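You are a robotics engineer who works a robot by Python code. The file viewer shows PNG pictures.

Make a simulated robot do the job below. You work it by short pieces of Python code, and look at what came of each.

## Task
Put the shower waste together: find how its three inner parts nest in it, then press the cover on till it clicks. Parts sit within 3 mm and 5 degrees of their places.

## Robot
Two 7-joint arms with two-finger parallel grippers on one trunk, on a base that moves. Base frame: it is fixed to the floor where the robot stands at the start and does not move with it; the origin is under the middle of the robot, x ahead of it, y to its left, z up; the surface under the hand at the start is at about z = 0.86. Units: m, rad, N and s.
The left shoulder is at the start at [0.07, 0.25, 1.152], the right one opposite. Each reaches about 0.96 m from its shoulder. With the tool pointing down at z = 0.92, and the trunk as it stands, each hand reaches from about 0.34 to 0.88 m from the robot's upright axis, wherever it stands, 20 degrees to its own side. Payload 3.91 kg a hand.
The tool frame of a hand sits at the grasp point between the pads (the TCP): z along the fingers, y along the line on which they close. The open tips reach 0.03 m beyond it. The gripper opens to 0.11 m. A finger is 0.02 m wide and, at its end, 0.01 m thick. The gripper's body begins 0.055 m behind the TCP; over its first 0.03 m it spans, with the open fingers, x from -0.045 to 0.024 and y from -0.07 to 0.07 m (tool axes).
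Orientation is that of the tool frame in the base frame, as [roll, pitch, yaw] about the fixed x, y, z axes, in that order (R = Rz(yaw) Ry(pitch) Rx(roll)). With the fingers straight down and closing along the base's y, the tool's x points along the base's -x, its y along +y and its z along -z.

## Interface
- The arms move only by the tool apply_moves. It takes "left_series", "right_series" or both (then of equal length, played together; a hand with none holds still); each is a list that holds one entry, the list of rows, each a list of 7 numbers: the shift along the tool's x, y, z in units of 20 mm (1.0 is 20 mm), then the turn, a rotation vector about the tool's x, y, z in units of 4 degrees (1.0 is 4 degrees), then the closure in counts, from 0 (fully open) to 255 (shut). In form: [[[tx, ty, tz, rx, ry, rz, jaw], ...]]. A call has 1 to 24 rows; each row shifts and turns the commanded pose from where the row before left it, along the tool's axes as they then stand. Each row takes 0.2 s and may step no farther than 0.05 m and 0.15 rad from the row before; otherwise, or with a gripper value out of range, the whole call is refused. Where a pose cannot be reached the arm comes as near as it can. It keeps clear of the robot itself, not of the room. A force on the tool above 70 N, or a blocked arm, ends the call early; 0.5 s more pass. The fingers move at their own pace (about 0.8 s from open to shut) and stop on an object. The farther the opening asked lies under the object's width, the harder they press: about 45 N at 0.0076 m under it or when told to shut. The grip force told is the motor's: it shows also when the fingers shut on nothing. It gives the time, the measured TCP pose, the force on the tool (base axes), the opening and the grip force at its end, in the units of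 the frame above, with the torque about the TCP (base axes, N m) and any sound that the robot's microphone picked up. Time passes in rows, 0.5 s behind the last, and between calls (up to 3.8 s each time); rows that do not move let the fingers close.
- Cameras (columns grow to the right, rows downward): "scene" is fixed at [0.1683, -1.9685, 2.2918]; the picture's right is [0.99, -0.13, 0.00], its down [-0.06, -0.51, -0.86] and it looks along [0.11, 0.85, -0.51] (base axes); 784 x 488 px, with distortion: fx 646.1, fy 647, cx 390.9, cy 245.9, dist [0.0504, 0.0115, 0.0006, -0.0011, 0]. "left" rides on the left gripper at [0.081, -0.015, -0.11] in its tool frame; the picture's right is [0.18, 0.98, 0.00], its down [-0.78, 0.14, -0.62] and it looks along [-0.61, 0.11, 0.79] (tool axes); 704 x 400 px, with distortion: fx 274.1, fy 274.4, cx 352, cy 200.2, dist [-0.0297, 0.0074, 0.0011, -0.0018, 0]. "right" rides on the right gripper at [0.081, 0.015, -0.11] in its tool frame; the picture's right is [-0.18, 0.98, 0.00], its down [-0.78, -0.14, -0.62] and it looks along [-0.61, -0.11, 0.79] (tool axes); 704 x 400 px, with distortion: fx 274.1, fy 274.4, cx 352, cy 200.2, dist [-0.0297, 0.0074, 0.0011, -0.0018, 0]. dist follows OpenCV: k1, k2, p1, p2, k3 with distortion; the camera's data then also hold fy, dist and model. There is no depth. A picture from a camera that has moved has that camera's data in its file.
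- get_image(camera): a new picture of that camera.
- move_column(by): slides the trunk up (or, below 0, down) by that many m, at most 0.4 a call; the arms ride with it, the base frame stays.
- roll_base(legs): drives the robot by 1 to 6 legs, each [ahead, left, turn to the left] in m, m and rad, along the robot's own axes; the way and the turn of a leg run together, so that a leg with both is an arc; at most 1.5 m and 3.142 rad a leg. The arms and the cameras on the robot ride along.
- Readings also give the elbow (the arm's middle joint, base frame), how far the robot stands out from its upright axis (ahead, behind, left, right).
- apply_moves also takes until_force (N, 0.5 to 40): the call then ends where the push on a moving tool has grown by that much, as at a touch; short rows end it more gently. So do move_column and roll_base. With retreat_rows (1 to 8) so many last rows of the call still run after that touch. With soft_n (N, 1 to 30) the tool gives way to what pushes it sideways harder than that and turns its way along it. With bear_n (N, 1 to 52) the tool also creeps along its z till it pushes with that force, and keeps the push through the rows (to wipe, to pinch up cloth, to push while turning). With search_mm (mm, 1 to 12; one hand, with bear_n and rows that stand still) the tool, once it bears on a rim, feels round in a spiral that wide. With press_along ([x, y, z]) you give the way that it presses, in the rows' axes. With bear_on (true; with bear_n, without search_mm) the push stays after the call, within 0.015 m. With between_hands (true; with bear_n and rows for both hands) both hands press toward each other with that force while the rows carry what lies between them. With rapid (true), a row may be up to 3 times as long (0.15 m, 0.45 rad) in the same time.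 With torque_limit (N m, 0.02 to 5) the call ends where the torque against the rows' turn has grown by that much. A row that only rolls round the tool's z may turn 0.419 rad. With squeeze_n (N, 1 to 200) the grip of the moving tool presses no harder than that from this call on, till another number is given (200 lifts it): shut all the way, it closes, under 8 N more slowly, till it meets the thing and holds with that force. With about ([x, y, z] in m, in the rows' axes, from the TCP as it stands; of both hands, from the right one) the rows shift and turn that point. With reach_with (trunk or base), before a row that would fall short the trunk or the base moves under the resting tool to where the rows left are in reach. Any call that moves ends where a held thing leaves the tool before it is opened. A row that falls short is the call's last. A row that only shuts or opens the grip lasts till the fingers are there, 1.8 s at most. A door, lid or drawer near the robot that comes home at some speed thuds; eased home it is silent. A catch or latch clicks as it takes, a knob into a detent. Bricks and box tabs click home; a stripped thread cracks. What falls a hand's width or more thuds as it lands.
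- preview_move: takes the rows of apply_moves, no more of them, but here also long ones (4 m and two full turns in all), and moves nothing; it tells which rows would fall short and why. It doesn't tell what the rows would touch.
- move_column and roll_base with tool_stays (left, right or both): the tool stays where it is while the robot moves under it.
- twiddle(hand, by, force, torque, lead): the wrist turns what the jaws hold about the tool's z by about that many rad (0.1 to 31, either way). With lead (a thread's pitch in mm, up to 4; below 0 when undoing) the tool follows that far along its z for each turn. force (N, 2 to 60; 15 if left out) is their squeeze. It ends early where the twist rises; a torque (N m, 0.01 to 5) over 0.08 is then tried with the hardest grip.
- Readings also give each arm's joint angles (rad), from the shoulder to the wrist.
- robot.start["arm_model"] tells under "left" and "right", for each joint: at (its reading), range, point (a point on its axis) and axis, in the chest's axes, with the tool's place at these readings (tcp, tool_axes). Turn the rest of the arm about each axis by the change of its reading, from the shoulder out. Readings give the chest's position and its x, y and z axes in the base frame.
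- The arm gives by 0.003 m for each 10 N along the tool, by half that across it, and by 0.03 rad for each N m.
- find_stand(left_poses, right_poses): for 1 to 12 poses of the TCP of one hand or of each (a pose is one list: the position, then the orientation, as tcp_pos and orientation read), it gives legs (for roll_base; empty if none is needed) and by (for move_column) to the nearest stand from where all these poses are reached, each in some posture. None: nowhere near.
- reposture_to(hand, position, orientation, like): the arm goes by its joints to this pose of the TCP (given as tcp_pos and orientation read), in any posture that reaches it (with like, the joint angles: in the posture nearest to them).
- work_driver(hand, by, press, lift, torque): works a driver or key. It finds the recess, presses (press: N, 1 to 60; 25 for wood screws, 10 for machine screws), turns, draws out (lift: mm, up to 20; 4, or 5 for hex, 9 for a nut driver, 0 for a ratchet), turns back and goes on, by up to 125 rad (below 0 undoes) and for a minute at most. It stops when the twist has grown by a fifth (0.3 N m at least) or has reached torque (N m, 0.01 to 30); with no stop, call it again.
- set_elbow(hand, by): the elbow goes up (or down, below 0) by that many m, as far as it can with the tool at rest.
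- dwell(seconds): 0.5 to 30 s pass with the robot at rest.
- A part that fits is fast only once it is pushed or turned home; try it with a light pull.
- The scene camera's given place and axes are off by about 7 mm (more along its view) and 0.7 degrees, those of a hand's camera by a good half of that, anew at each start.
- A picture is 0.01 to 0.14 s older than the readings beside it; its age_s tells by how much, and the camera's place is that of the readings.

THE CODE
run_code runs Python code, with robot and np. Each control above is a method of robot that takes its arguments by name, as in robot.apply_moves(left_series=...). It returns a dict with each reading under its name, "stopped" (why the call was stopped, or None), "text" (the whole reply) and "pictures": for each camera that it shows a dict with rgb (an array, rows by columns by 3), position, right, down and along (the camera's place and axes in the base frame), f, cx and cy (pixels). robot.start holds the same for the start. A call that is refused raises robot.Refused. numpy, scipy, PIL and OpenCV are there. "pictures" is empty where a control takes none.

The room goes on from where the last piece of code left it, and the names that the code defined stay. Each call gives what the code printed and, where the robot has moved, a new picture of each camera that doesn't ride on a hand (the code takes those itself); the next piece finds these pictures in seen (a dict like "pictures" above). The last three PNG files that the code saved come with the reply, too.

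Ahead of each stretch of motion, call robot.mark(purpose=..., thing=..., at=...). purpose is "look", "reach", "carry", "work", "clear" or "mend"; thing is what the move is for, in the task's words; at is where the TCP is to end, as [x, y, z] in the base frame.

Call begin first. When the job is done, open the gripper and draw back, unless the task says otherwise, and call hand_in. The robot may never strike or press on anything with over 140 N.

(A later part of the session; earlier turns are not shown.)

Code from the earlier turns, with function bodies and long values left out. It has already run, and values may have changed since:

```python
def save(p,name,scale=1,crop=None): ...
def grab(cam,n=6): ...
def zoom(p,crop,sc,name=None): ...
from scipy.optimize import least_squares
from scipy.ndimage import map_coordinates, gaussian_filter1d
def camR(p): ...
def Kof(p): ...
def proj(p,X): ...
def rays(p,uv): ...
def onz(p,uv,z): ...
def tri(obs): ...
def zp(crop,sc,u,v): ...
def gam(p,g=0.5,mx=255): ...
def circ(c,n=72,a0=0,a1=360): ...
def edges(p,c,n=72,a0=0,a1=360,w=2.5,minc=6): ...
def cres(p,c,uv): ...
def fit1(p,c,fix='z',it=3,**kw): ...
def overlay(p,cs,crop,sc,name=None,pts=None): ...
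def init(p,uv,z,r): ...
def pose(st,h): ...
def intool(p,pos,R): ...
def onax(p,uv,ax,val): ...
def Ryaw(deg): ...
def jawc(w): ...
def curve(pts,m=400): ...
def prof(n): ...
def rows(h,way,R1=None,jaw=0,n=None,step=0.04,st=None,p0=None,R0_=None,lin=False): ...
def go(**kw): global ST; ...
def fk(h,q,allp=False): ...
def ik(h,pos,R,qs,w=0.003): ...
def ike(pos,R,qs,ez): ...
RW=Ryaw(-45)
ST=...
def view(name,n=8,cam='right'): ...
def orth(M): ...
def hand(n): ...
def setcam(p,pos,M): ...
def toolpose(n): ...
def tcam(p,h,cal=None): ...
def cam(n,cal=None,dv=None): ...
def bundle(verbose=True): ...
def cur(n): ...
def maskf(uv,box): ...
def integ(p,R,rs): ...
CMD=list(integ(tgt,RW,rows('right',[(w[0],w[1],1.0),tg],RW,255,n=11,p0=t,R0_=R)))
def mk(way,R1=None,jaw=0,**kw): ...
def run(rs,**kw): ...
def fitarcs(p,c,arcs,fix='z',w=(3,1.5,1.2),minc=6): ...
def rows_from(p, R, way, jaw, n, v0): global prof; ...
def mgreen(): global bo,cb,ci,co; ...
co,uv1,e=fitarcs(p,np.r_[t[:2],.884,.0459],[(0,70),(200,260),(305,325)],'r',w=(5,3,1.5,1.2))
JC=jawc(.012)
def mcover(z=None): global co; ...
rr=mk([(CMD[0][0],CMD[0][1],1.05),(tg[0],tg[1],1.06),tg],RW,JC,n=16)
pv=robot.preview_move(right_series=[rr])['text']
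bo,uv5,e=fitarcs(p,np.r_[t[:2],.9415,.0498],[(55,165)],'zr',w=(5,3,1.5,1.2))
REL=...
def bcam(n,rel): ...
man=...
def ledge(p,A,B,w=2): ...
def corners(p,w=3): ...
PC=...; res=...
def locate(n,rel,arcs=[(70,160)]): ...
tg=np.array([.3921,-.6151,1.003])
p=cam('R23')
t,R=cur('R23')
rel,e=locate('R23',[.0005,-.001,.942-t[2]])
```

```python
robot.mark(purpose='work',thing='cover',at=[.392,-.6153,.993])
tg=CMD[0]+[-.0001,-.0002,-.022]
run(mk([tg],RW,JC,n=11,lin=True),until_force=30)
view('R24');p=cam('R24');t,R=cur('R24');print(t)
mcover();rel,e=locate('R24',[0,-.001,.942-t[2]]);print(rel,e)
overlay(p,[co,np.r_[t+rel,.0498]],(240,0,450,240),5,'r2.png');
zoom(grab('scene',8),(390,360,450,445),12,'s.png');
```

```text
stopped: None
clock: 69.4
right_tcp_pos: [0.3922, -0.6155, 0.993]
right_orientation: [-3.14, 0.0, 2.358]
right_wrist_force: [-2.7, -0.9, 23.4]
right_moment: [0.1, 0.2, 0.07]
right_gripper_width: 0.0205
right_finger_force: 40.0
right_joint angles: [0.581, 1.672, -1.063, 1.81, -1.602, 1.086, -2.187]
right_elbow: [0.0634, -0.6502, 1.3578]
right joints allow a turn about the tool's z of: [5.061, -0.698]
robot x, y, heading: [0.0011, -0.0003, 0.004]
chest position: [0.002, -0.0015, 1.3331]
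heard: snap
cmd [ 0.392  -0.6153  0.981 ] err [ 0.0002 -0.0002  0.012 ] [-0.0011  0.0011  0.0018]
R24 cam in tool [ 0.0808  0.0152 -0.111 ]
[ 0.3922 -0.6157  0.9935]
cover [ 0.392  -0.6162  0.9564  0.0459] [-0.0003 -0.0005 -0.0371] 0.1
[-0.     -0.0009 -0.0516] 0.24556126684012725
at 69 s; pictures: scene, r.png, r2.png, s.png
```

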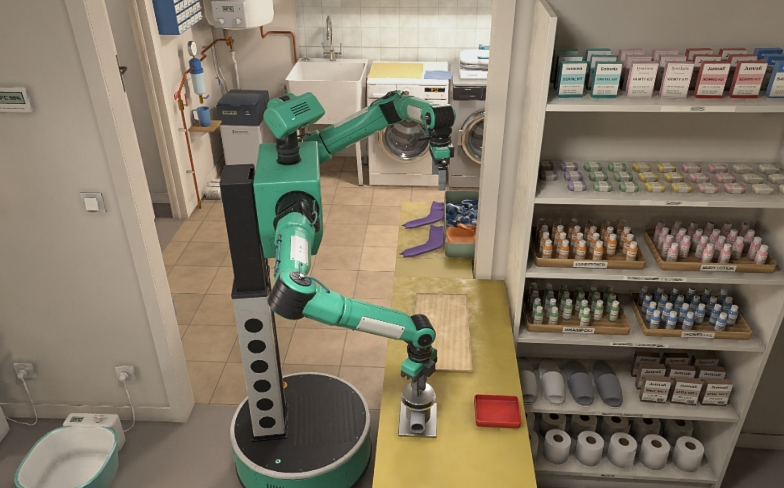

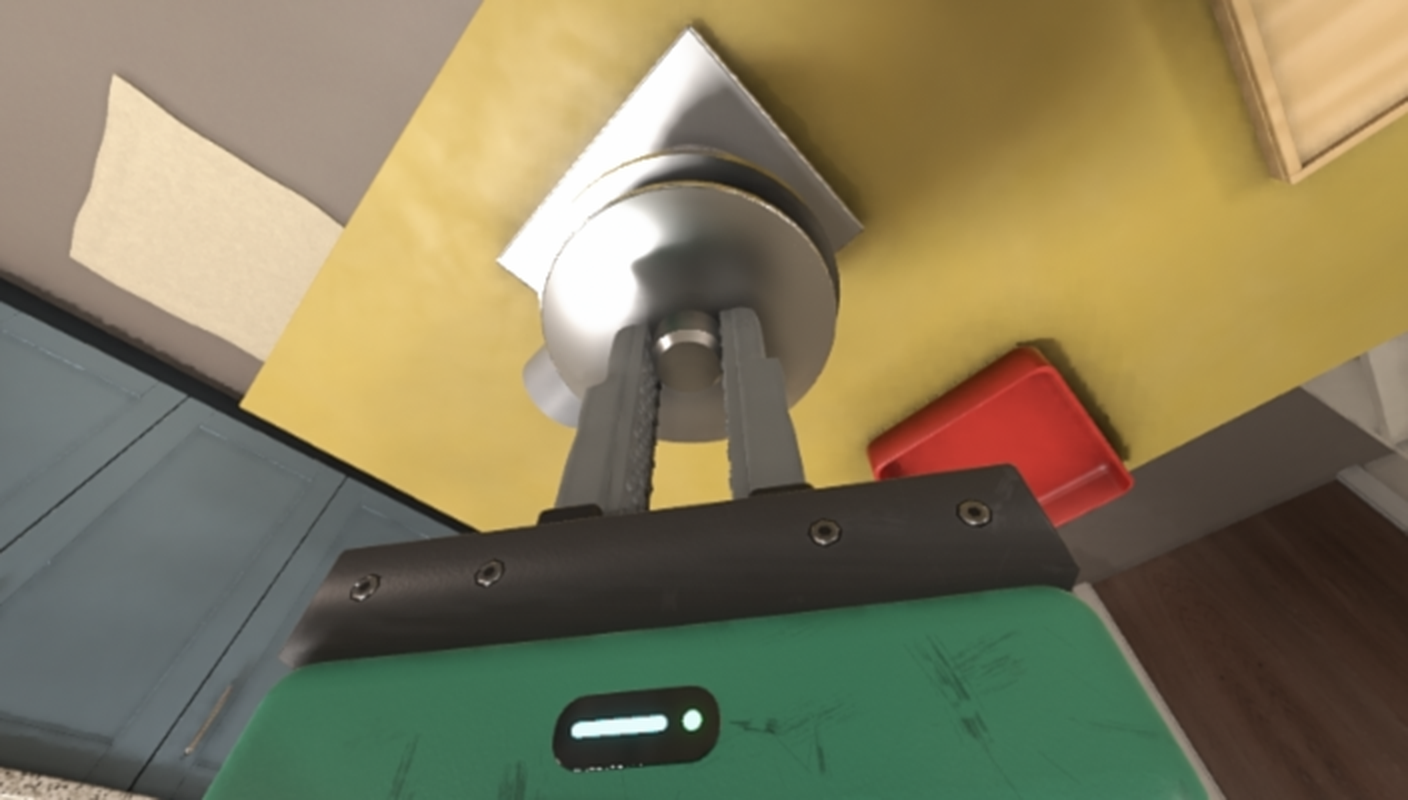

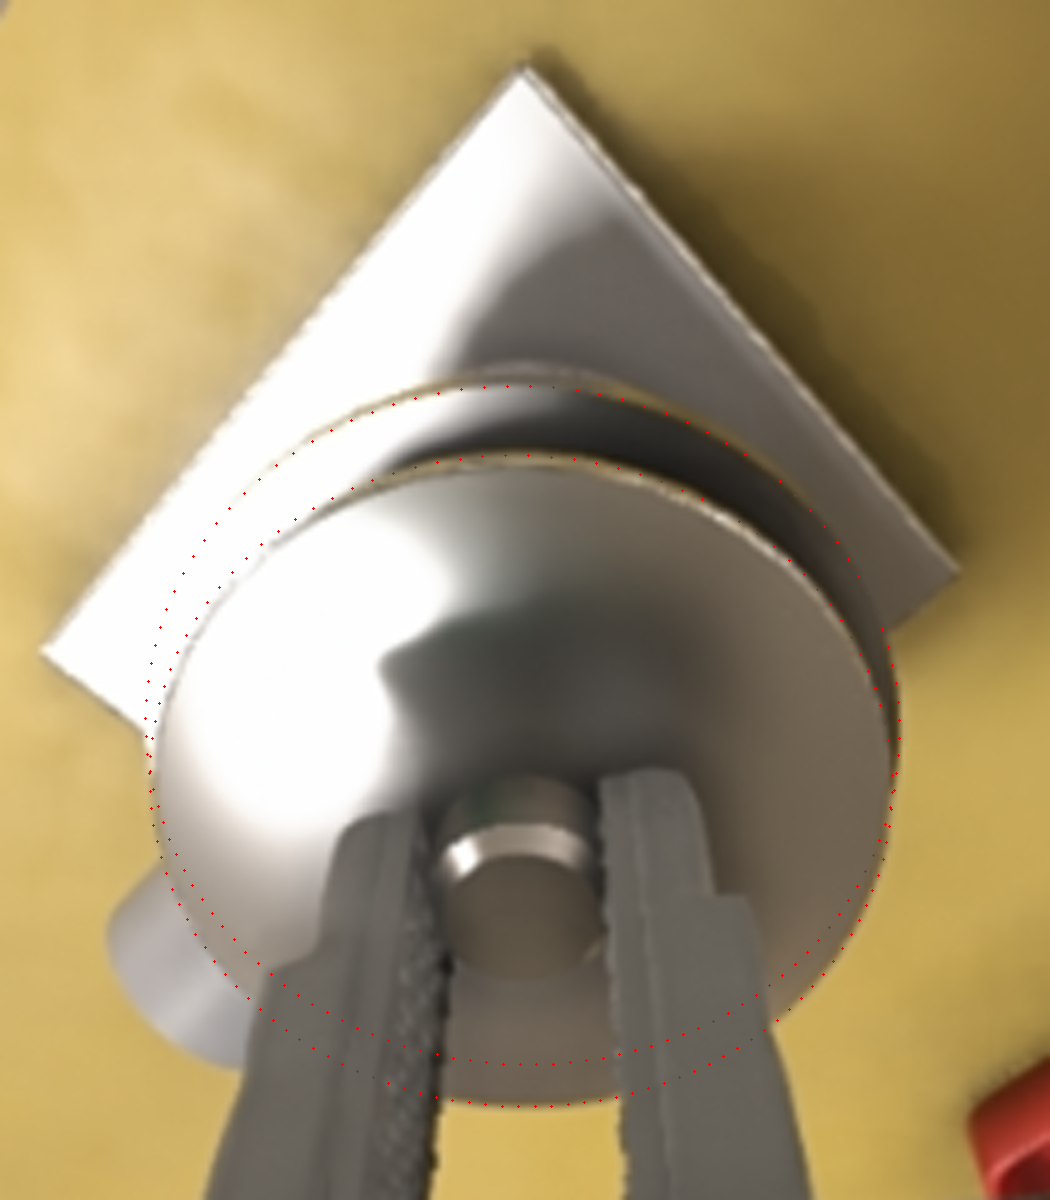

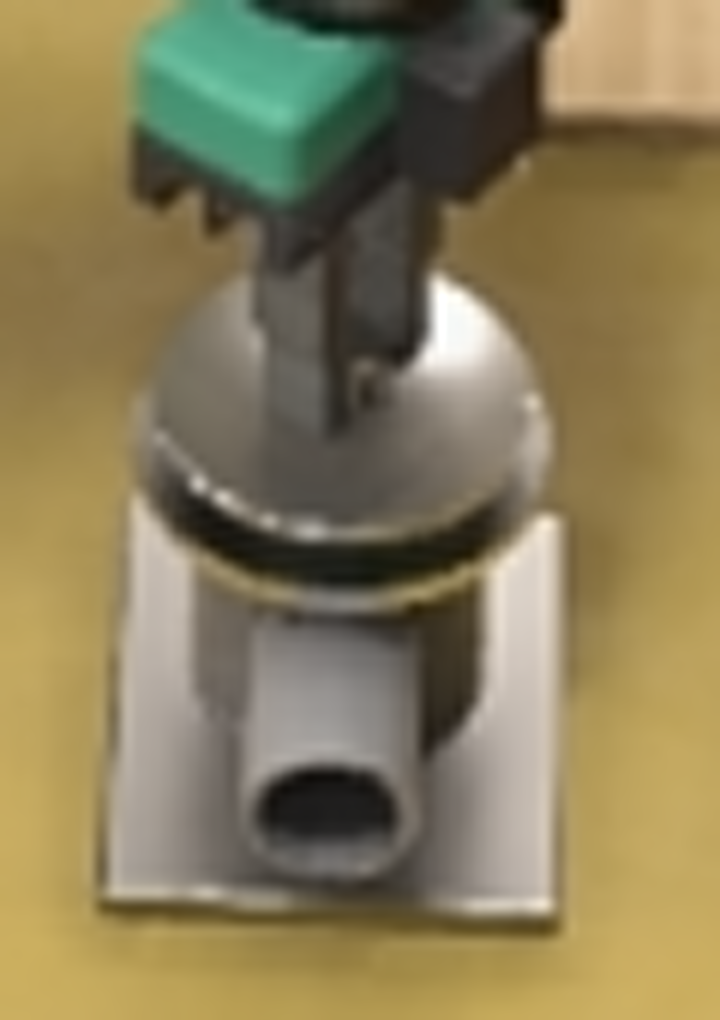

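```python
robot.mark(purpose='work',thing='cover',at=[.392,-.6153,.994])
run(mk([CMD[0]+[0,0,.009]],RW,JC,n=3,lin=True))
fz=ST['right_wrist_force'][2];dz=float(np.clip((fz+5)/2.3,0,.0055));print(fz,dz)
run(mk([CMD[0]+[0,0,dz]],RW,JC,n=2,lin=True)+[[0,0,0,0,0,0,JC]]*2)
view('R25');p=cam('R25');t,R=cur('R25');print(t)
mcover();rel,e=locate('R25',[0,-.001,.942-t[2]]);print(rel,e)
```

```text
stopped: None
clock: 70.2
right_tcp_pos: [0.3923, -0.6155, 0.993]
right_orientation: [-3.14, 0.0, 2.358]
right_wrist_force: [-2.2, 0.3, 5.5]
right_moment: [-0.02, 0.0, -0.01]
right_gripper_width: 0.0205
right_finger_force: 40.3
right_joint angles: [0.581, 1.677, -1.063, 1.819, -1.602, 1.086, -2.182]
right_elbow: [0.0626, -0.6513, 1.3584]
right joints allow a turn about the tool's z of: [5.061, -0.698]
robot x, y, heading: [0.0011, -0.0003, 0.004]
chest position: [0.0033, -0.0028, 1.333]
cmd [ 0.392  -0.6153  0.99  ] err [ 0.0003 -0.0002  0.003 ] [-0.0011  0.0011  0.0018]
5.5 0.0055
stopped: None
clock: 71.1
right_tcp_pos: [0.3923, -0.6155, 0.9931]
right_orientation: [-3.14, 0.0, 2.358]
right_wrist_force: [-0.8, -0.6, -5.2]
right_mean force: [-0.7, 0.9, -9.49]
right_moment: [-0.06, -0.05, -0.02]
right_gripper_width: 0.0205
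right_finger_force: 40.2
right_joint angles: [0.581, 1.682, -1.063, 1.826, -1.604, 1.084, -2.178]
right_elbow: [0.0635, -0.6492, 1.3586]
right joints allow a turn about the tool's z of: [5.061, -0.698]
robot x, y, heading: [0.0011, -0.0003, 0.004]
chest position: [0.0046, -0.0054, 1.3334]
heard: pop
cmd [ 0.392  -0.6153  0.9955] err [ 0.0003 -0.0002 -0.0024] [-0.0011  0.0011  0.0018]
R25 cam in tool [ 0.0794  0.0146 -0.1134]
[ 0.3932 -0.6169  0.996 ]
cover [ 0.393  -0.6174  0.9588  0.0459] [-0.0002 -0.0005 -0.0372] 0.1
[ 0.0001 -0.0008 -0.0518] 0.11079686169850333
at 71 s; pictures: scene, r.png
```

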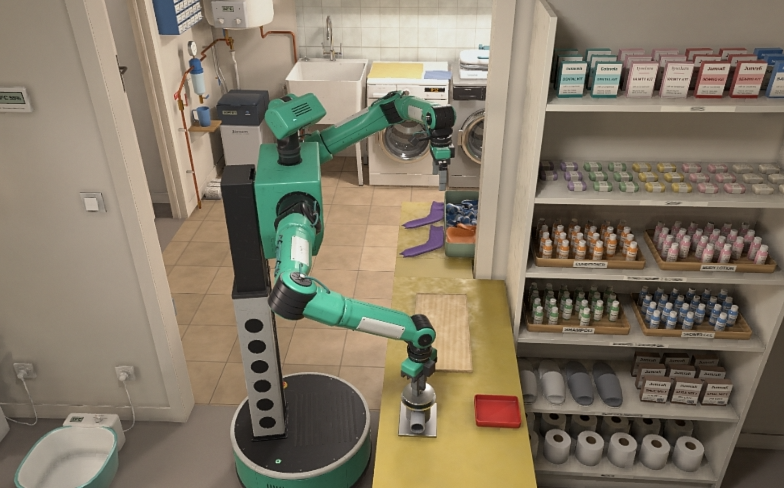

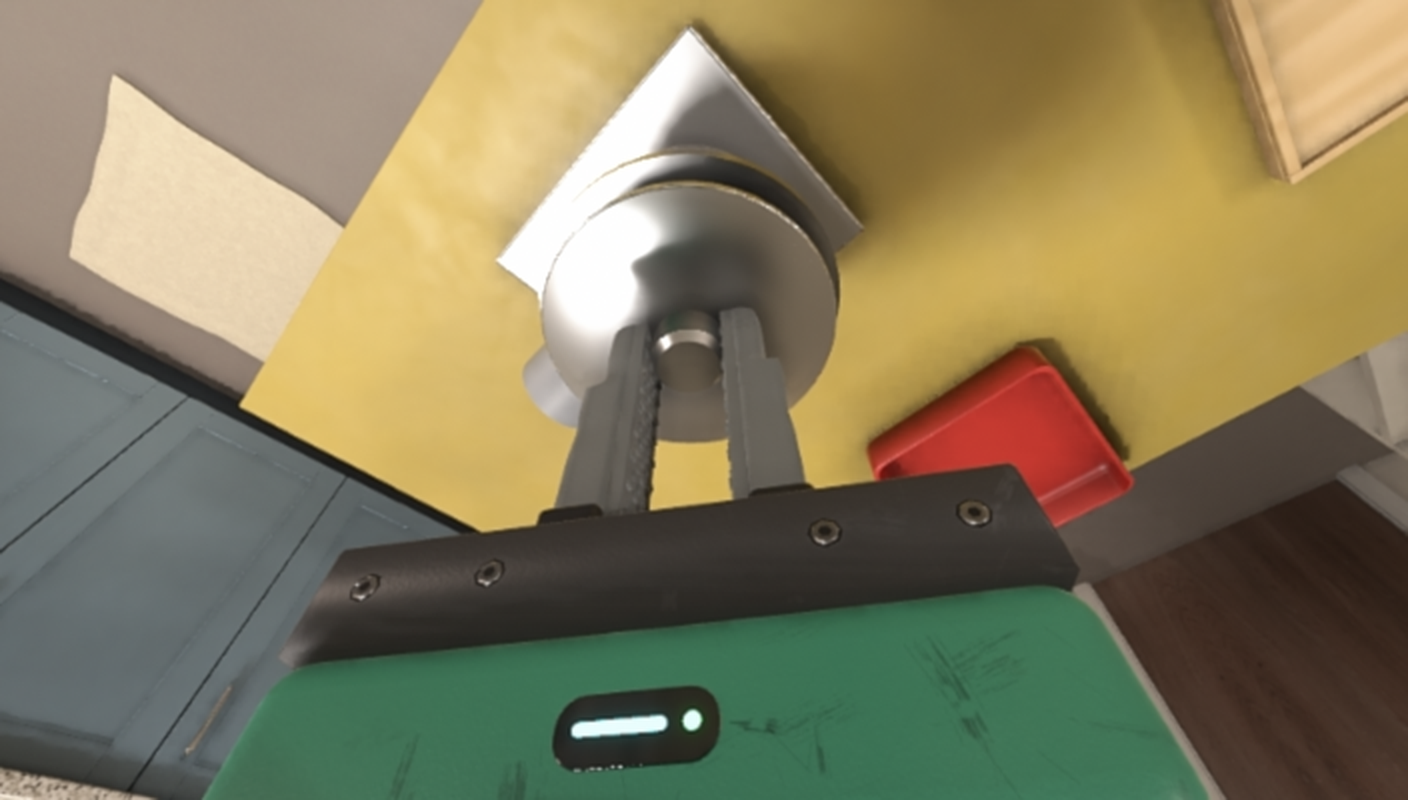

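```python
robot.mark(purpose='mend',thing='cover',at=[.392,-.6153,1.008])
tg=CMD[0].copy();tg[2]=1.008
run(mk([tg],RW,JC,n=4))
view('R26');p=cam('R26');t,R=cur('R26');print(t)
mcover();rel,e=locate('R26',[0,-.001,.942-t[2]]);print(rel,e)
overlay(p,[co,np.r_[t+rel,.0498]],(240,0,450,240),5,'r2.png');
zoom(grab('scene',8),(390,360,450,445),12,'s.png');
```

```text
stopped: None
clock: 72.2
right_tcp_pos: [0.3928, -0.6153, 1.0107]
right_orientation: [-3.14, -0.002, 2.358]
right_wrist_force: [-0.1, 0.6, -0.1]
right_moment: [0.02, 0.0, 0.04]
right_gripper_width: 0.0205
right_finger_force: 40.4
right_joint angles: [0.593, 1.702, -1.044, 1.834, -1.583, 1.112, -2.189]
right_elbow: [0.0578, -0.6469, 1.3696]
right joints allow a turn about the tool's z of: [5.061, -0.698]
robot x, y, heading: [0.0011, -0.0003, 0.004]
chest position: [0.0047, -0.0038, 1.3336]
cmd [ 0.392  -0.6153  1.008 ] err [0.0008 0.     0.0027] [0.0003 0.0025 0.0018]
R26 cam in tool [ 0.0802  0.0145 -0.1111]
[ 0.3929 -0.6161  1.0112]
cover [ 0.3927 -0.6167  0.9738  0.0459] [-0.0001 -0.0006 -0.0374] 0.12
[-0.0006 -0.0005 -0.0675] 0.31972299755094014
at 72 s; pictures: scene, r.png, r2.png, s.png
```

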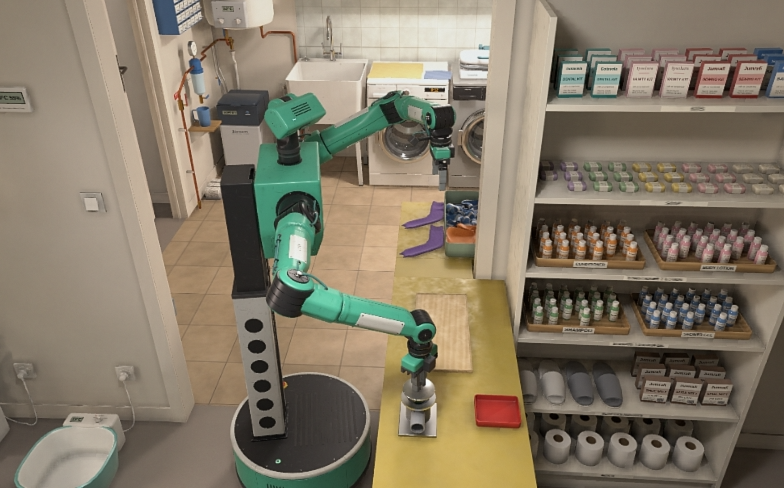

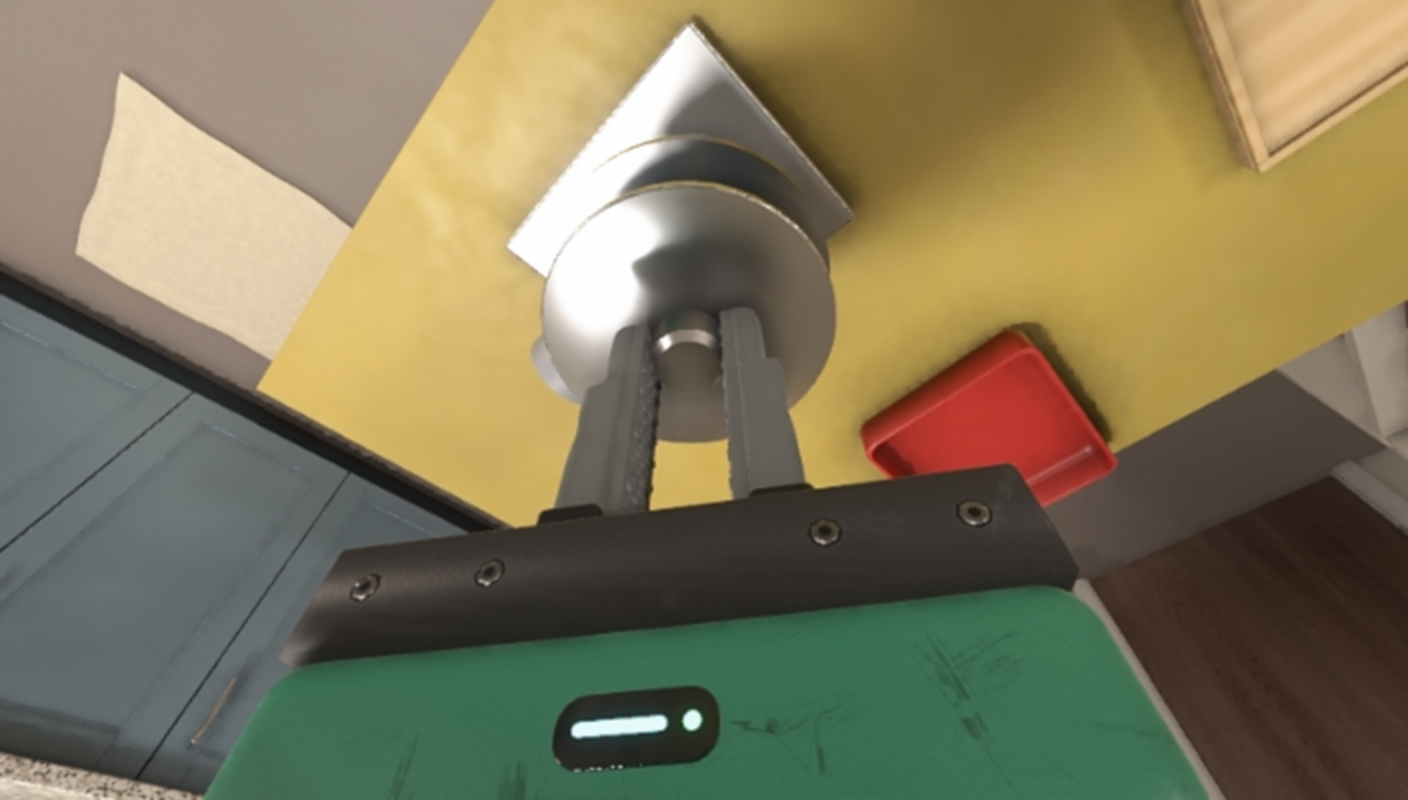

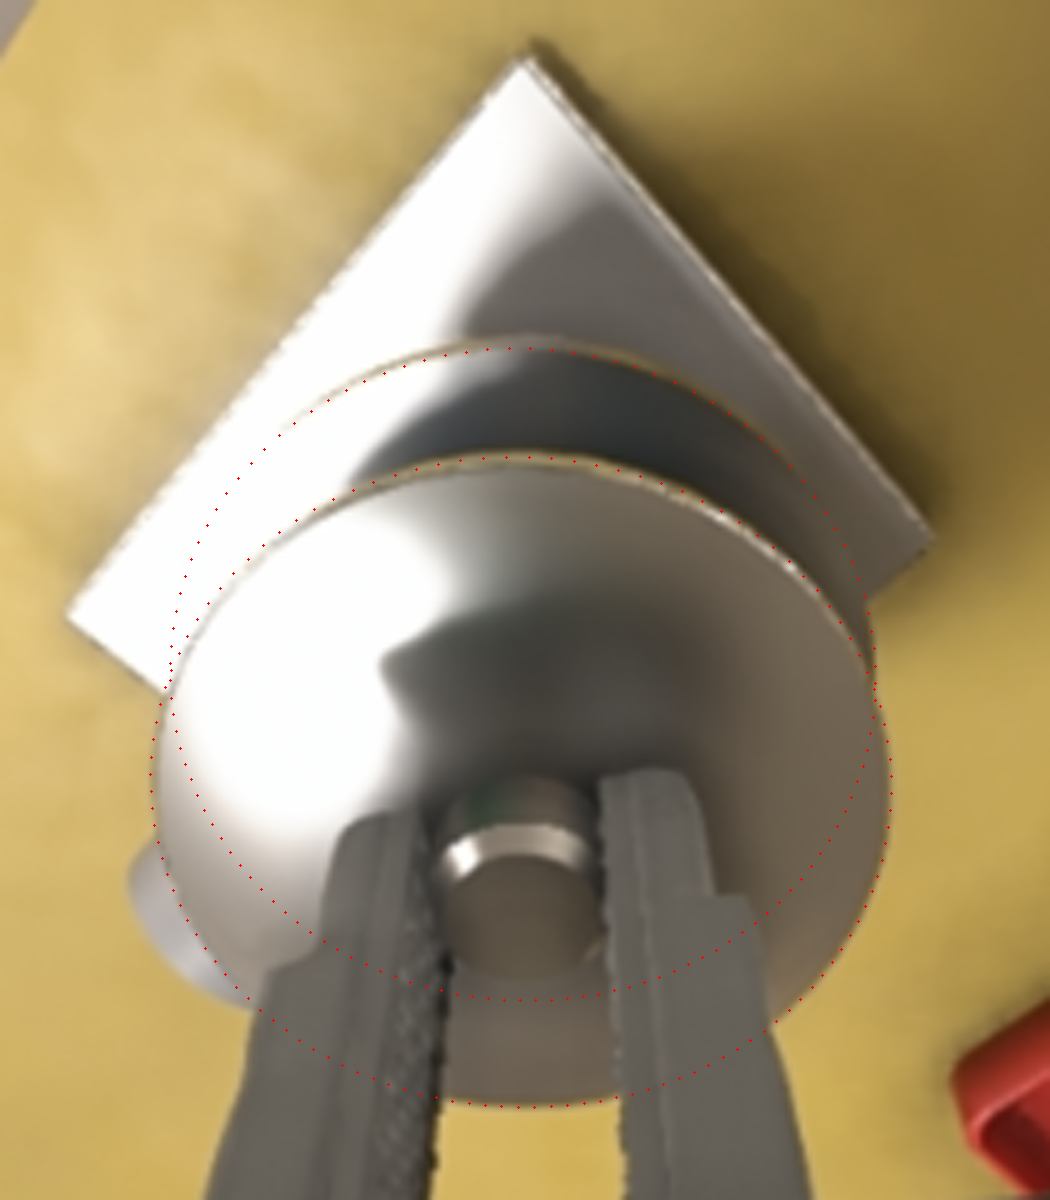

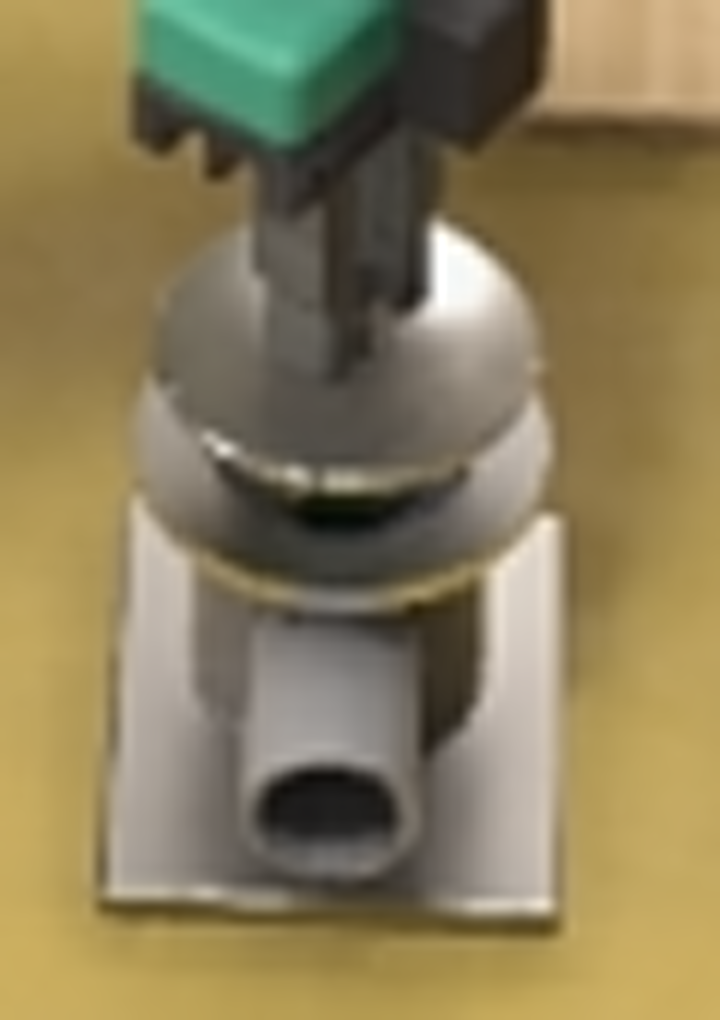

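```python
robot.mark(purpose='work',thing='cover',at=[.392,-.6153,.993])
tg=CMD[0]+[-.0003,0,0];tg[2]=.980
run(mk([tg],RW,JC,n=12,lin=True),until_force=32)
view('R27');p=cam('R27');t,R=cur('R27');print(t)
mcover();rel,e=locate('R27',[0,-.001,.942-t[2]]);print(rel,e)
```

```text
stopped: None
clock: 74.9
right_tcp_pos: [0.3927, -0.6157, 0.9951]
right_orientation: [-3.14, 0.002, 2.359]
right_wrist_force: [-0.2, 0.8, 24.4]
right_moment: [0.06, 0.1, 0.0]
right_gripper_width: 0.0205
right_finger_force: 40.3
right_joint angles: [0.572, 1.676, -1.058, 1.81, -1.6, 1.079, -2.189]
right_elbow: [0.0654, -0.6518, 1.3575]
right joints allow a turn about the tool's z of: [5.061, -0.698]
robot x, y, heading: [0.0011, -0.0003, 0.004]
chest position: [0.0022, 0.0005, 1.3322]
heard: snap
cmd [ 0.3917 -0.6153  0.98  ] err [ 0.001  -0.0004  0.0151] [-0.0025 -0.0003  0.0028]
R27 cam in tool [ 0.0817  0.0148 -0.1095]
[ 0.3921 -0.6152  0.994 ]
cover [ 0.392  -0.6156  0.9568  0.0459] [-0.0001 -0.0005 -0.0372] 0.1
[ 0.0003 -0.0008 -0.0517] 0.1663219794117765
at 75 s; pictures: scene, r.png
```

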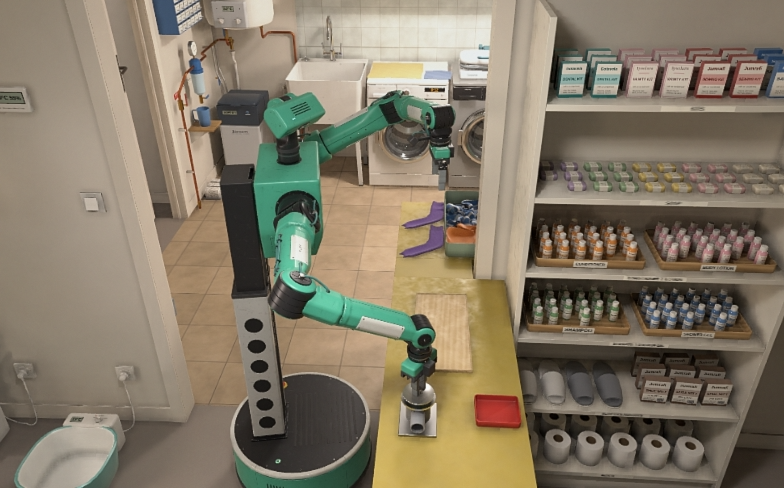

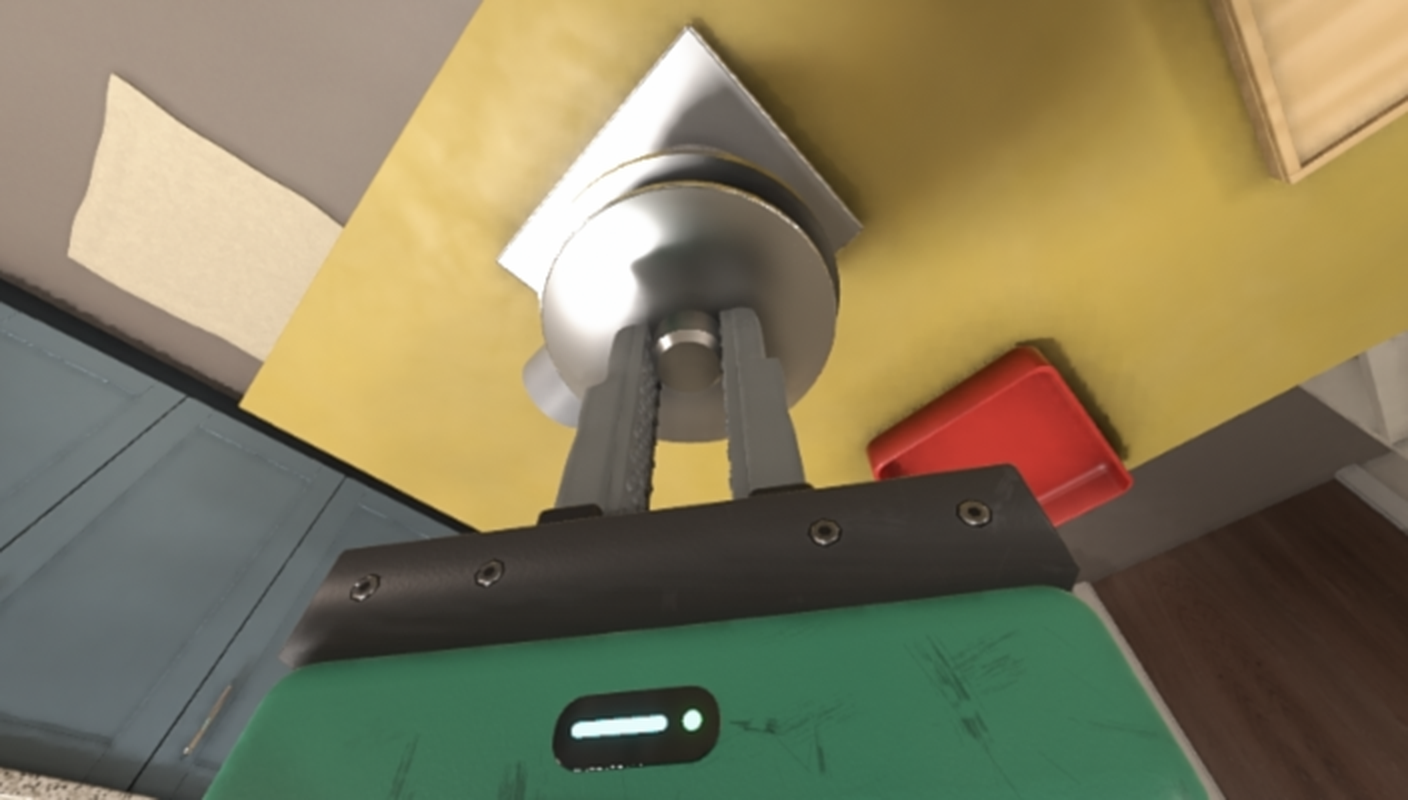

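```python
robot.mark(purpose='work',thing='cover',at=[.392,-.6153,.994])
run(mk([CMD[0]+[0,0,.009]],RW,JC,n=4)+[[0,0,0,0,0,0,JC]]*2)
fz=ST['right_mean force'][2];dz=float(np.clip((fz+3)/3.2,0,3.0))*1e-3;print(fz,dz)
run(mk([CMD[0]+[0,0,dz]],RW,JC,n=3,lin=True)+[[0,0,0,0,0,0,JC]]*2)
view('R28');p=cam('R28');t,R=cur('R28');print(t)
mcover();rel,e=locate('R28',[0,-.001,.942-t[2]]);print(rel,e)
```

```text
stopped: None
clock: 76.1
right_tcp_pos: [0.3928, -0.6157, 0.9951]
right_orientation: [-3.14, 0.002, 2.359]
right_wrist_force: [-2.8, 2.8, 7.4]
right_mean force: [-2.43, 1.86, 7.89]
right_moment: [-0.01, -0.07, -0.03]
right_gripper_width: 0.0205
right_finger_force: 40.3
right_joint angles: [0.572, 1.679, -1.056, 1.817, -1.602, 1.08, -2.183]
right_elbow: [0.0632, -0.6519, 1.3598]
right joints allow a turn about the tool's z of: [5.061, -0.698]
robot x, y, heading: [0.0011, -0.0003, 0.004]
chest position: [0.003, -0.0008, 1.3331]
cmd [ 0.3917 -0.6153  0.989 ] err [ 0.0011 -0.0004  0.0061] [-0.0025 -0.0003  0.0028]
7.89 0.003
stopped: None
clock: 77.2
right_tcp_pos: [0.3927, -0.6157, 0.9951]
right_orientation: [-3.14, 0.002, 2.359]
right_wrist_force: [1.8, -1.1, -2.9]
right_mean force: [1.13, 0.21, -2.23]
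right_moment: [-0.04, -0.1, -0.02]
right_gripper_width: 0.0205
right_finger_force: 40.2
right_joint angles: [0.571, 1.684, -1.056, 1.826, -1.602, 1.077, -2.18]
right_elbow: [0.0651, -0.6492, 1.3627]
right joints allow a turn about the tool's z of: [5.061, -0.698]
robot x, y, heading: [0.0012, -0.0003, 0.004]
chest position: [0.0044, -0.0023, 1.3326]
cmd [ 0.3917 -0.6153  0.992 ] err [ 0.001  -0.0004  0.0031] [-0.0025 -0.0003  0.0028]
R28 cam in tool [ 0.0815  0.0149 -0.1096]
[ 0.3922 -0.6152  0.994 ]
cover [ 0.3921 -0.6157  0.9568  0.0459] [-0.0001 -0.0005 -0.0372] 0.11
[ 0.0001 -0.0007 -0.0519] 0.2584502523752974
at 77 s; pictures: scene, r.png
```

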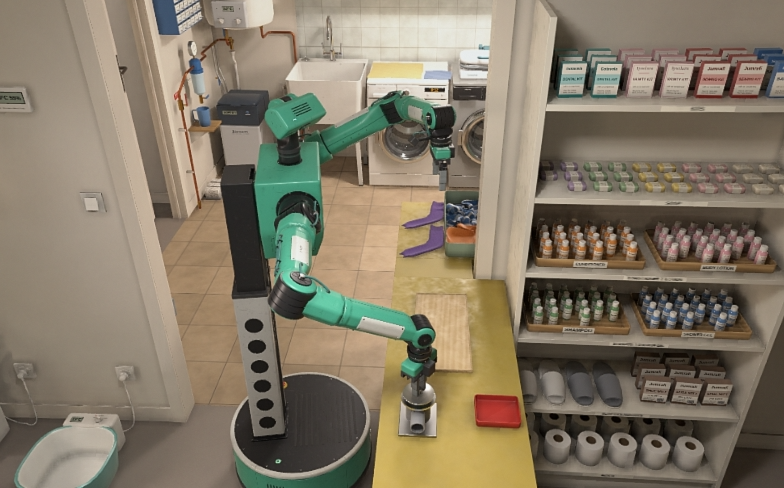

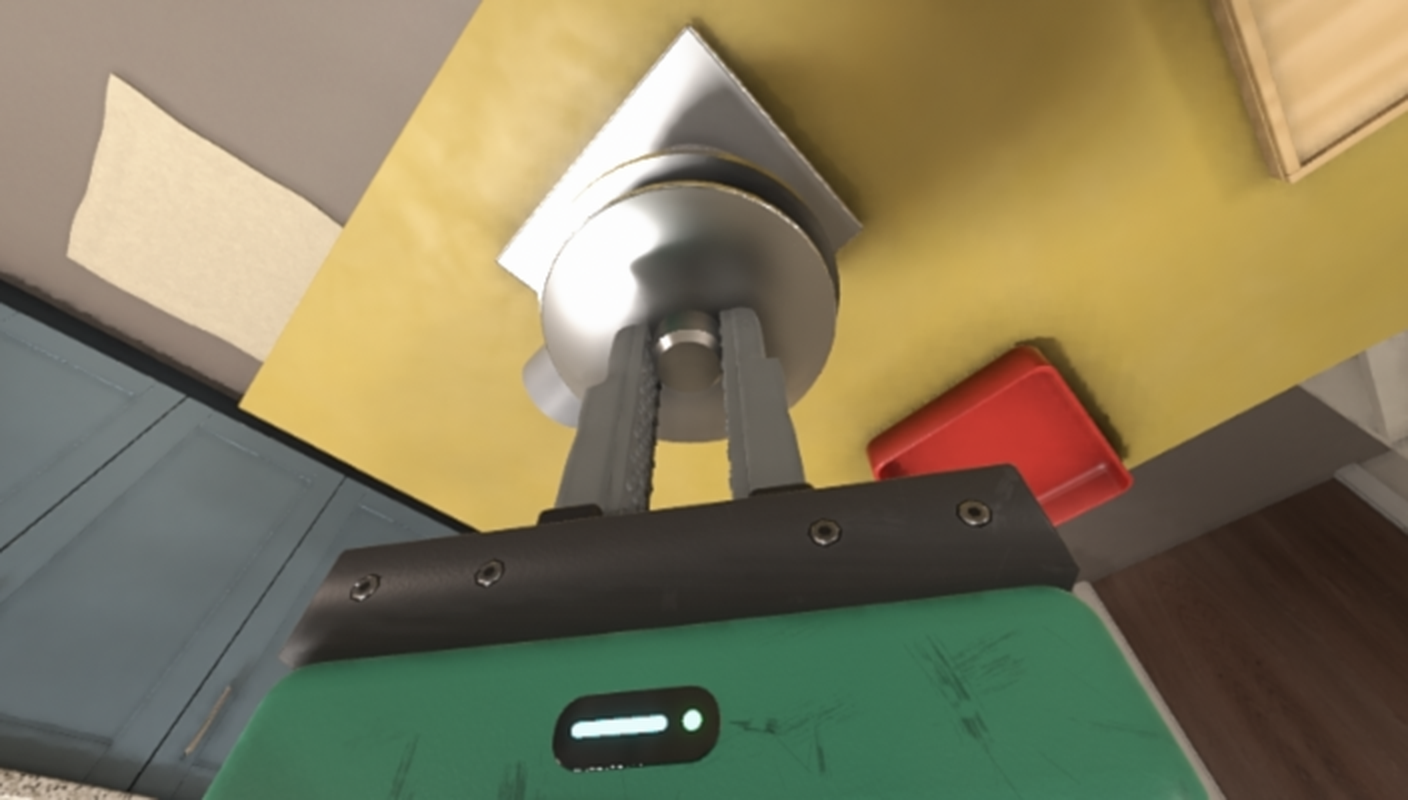

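```python
tg=CMD[0]+[0,.02,.115]
robot.mark(purpose='clear',thing='cover',at=tg.tolist())
run([[0,0,0,0,0,0,jawc(.045)]])
if ST['right_gripper_width']>.032 and 'heard' not in ST['text']:
    run(mk([CMD[0]+[0,0,.06],tg],RW,0,n=6))
view('R29');p=cam('R29');t,R=cur('R29');print(t)
rel,e=locate('R29',np.array([.3923,-.616,.942])-t);print('body',t+rel,e)
co,uv1,e=fitarcs(p,np.r_[t+rel+[0,0,.0145],.0459],[(0,359)],'r',w=(3,1.5,1.2));print('cover',co,co[:3]-t-rel,e)
overlay(p,[co,np.r_[t+rel,.0498],np.r_[co[:2],co[2]+.0185,.009]],(240,0,420,180),6,'r2.png');
zoom(grab('scene',8),(380,280,530,450),6,'s.png');
```

```text
stopped: None
clock: 77.8
right_tcp_pos: [0.3925, -0.6143, 0.995]
right_orientation: [-3.14, 0.001, 2.359]
right_wrist_force: [-0.1, 0.0, 0.1]
right_mean force: [0.76, 0.12, -0.96]
right_moment: [0.01, -0.01, -0.03]
right_gripper_width: 0.0444
right_finger_force: 0.2
right_joint angles: [0.572, 1.682, -1.054, 1.822, -1.6, 1.08, -2.182]
right_elbow: [0.0651, -0.6492, 1.3627]
right joints allow a turn about the tool's z of: [5.061, -0.698]
robot x, y, heading: [0.0011, -0.0003, 0.004]
chest position: [0.0034, -0.0024, 1.3321]
cmd [ 0.3917 -0.6153  0.992 ] err [0.0008 0.001  0.003 ] [-0.0018  0.0004  0.0028]
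stopped: None
clock: 79.3
right_tcp_pos: [0.3932, -0.5951, 1.1081]
right_orientation: [-3.141, -0.002, 2.358]
right_wrist_force: [-0.2, -0.1, 0.1]
right_moment: [0.0, 0.0, -0.04]
right_gripper_width: 0.11
right_finger_force: 0.1
right_joint angles: [0.709, 1.784, -0.934, 1.941, -1.496, 1.311, -2.154]
right_elbow: [0.0305, -0.6467, 1.3941]
right joints allow a turn about the tool's z of: [5.061, -0.698]
robot x, y, heading: [0.0011, -0.0003, 0.004]
chest position: [0.0034, -0.0023, 1.332]
cmd [ 0.3917 -0.5953  1.107 ] err [0.0015 0.0002 0.0011] [0.001  0.0018 0.0018]
R29 cam in tool [ 0.0823  0.0146 -0.1093]
[ 0.392  -0.5945  1.1069]
body [ 0.3917 -0.6144  0.9467] 0.8771822817182624
cover [ 0.3916 -0.6144  0.959   0.0459] [-0.0001 -0.      0.0123] 0.18
at 79 s; pictures: scene, r.png, r2.png, s.png
```

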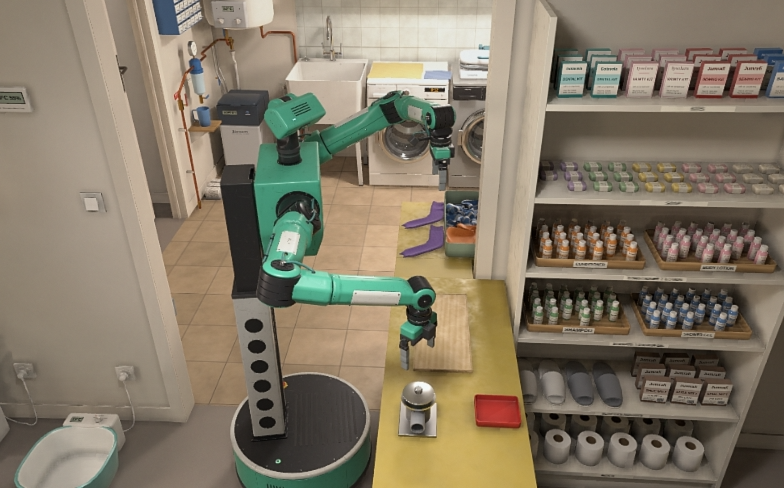

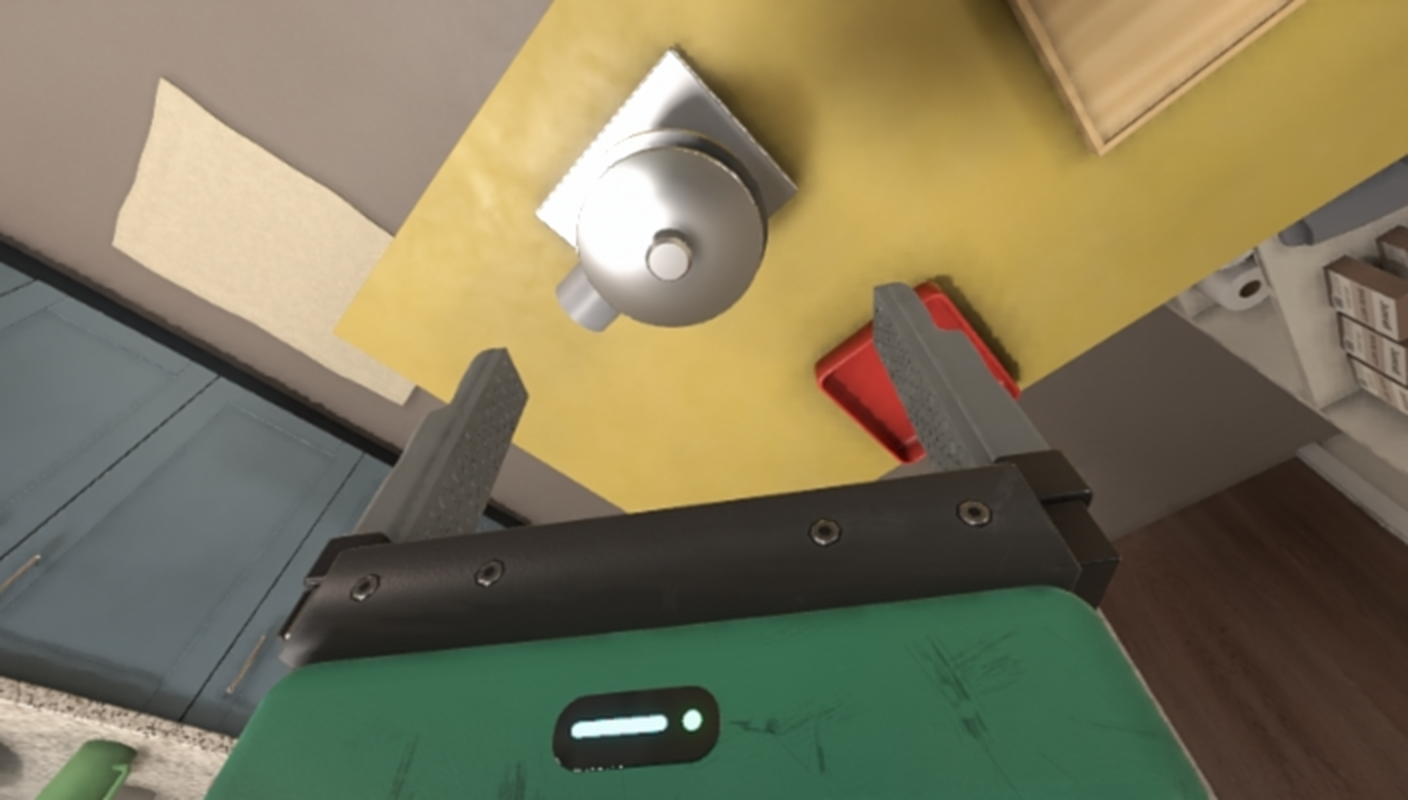

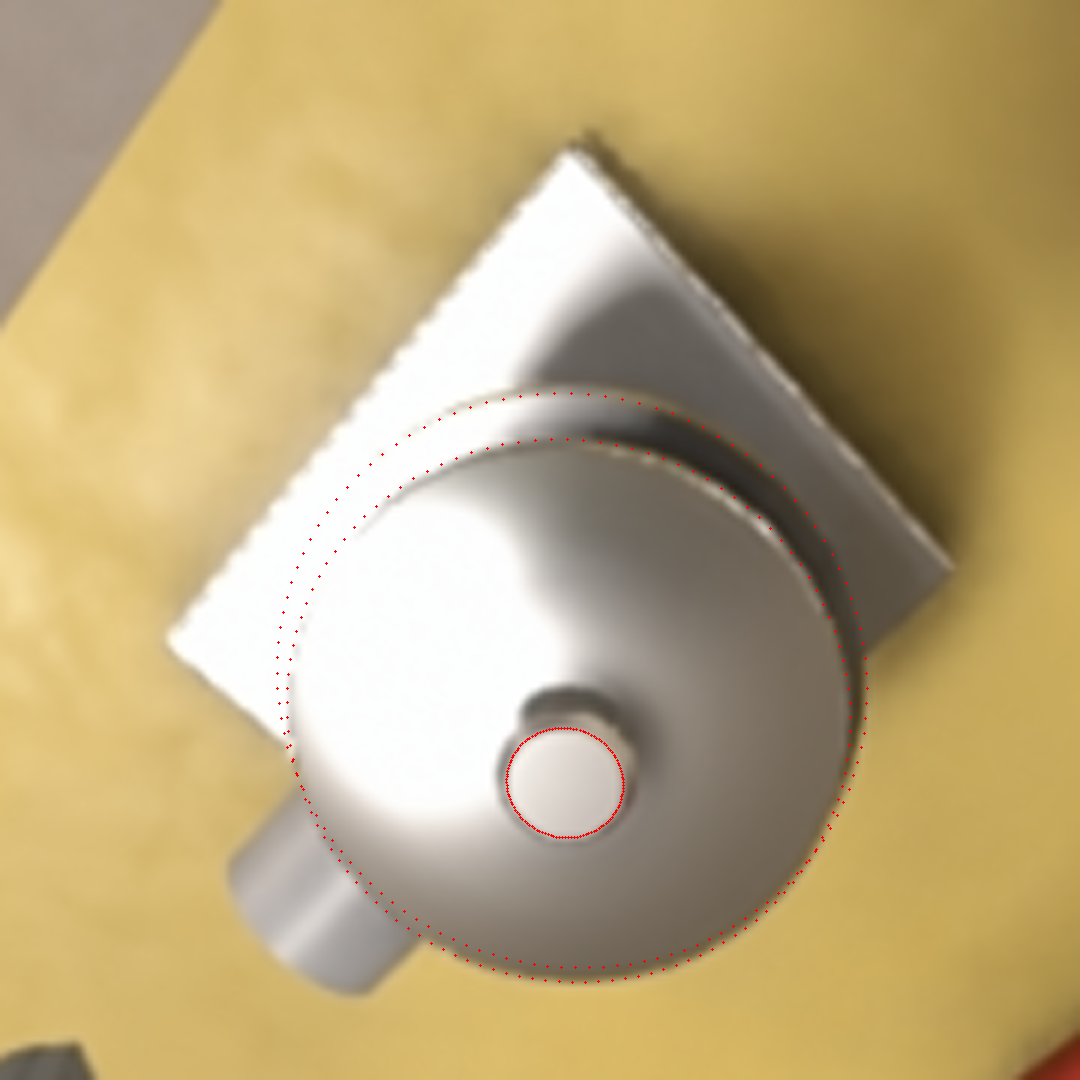

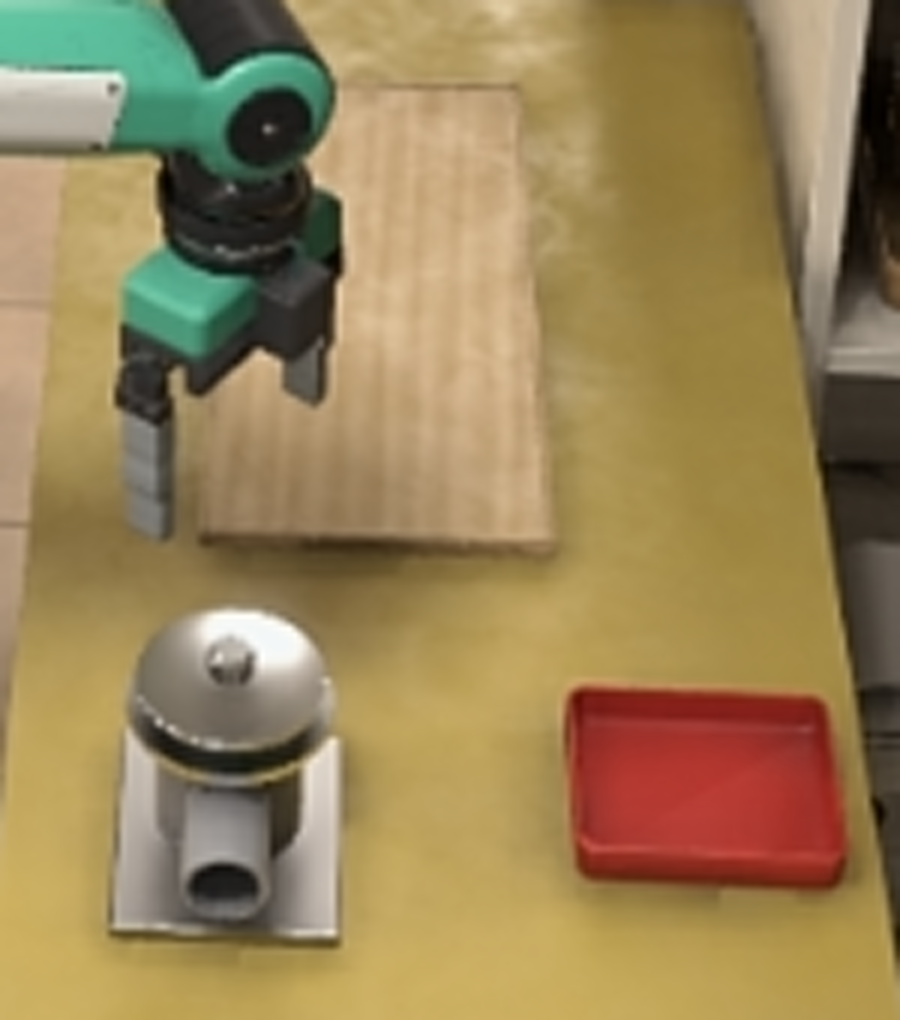

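Request:
hand_in()

```text
Handed in.
```

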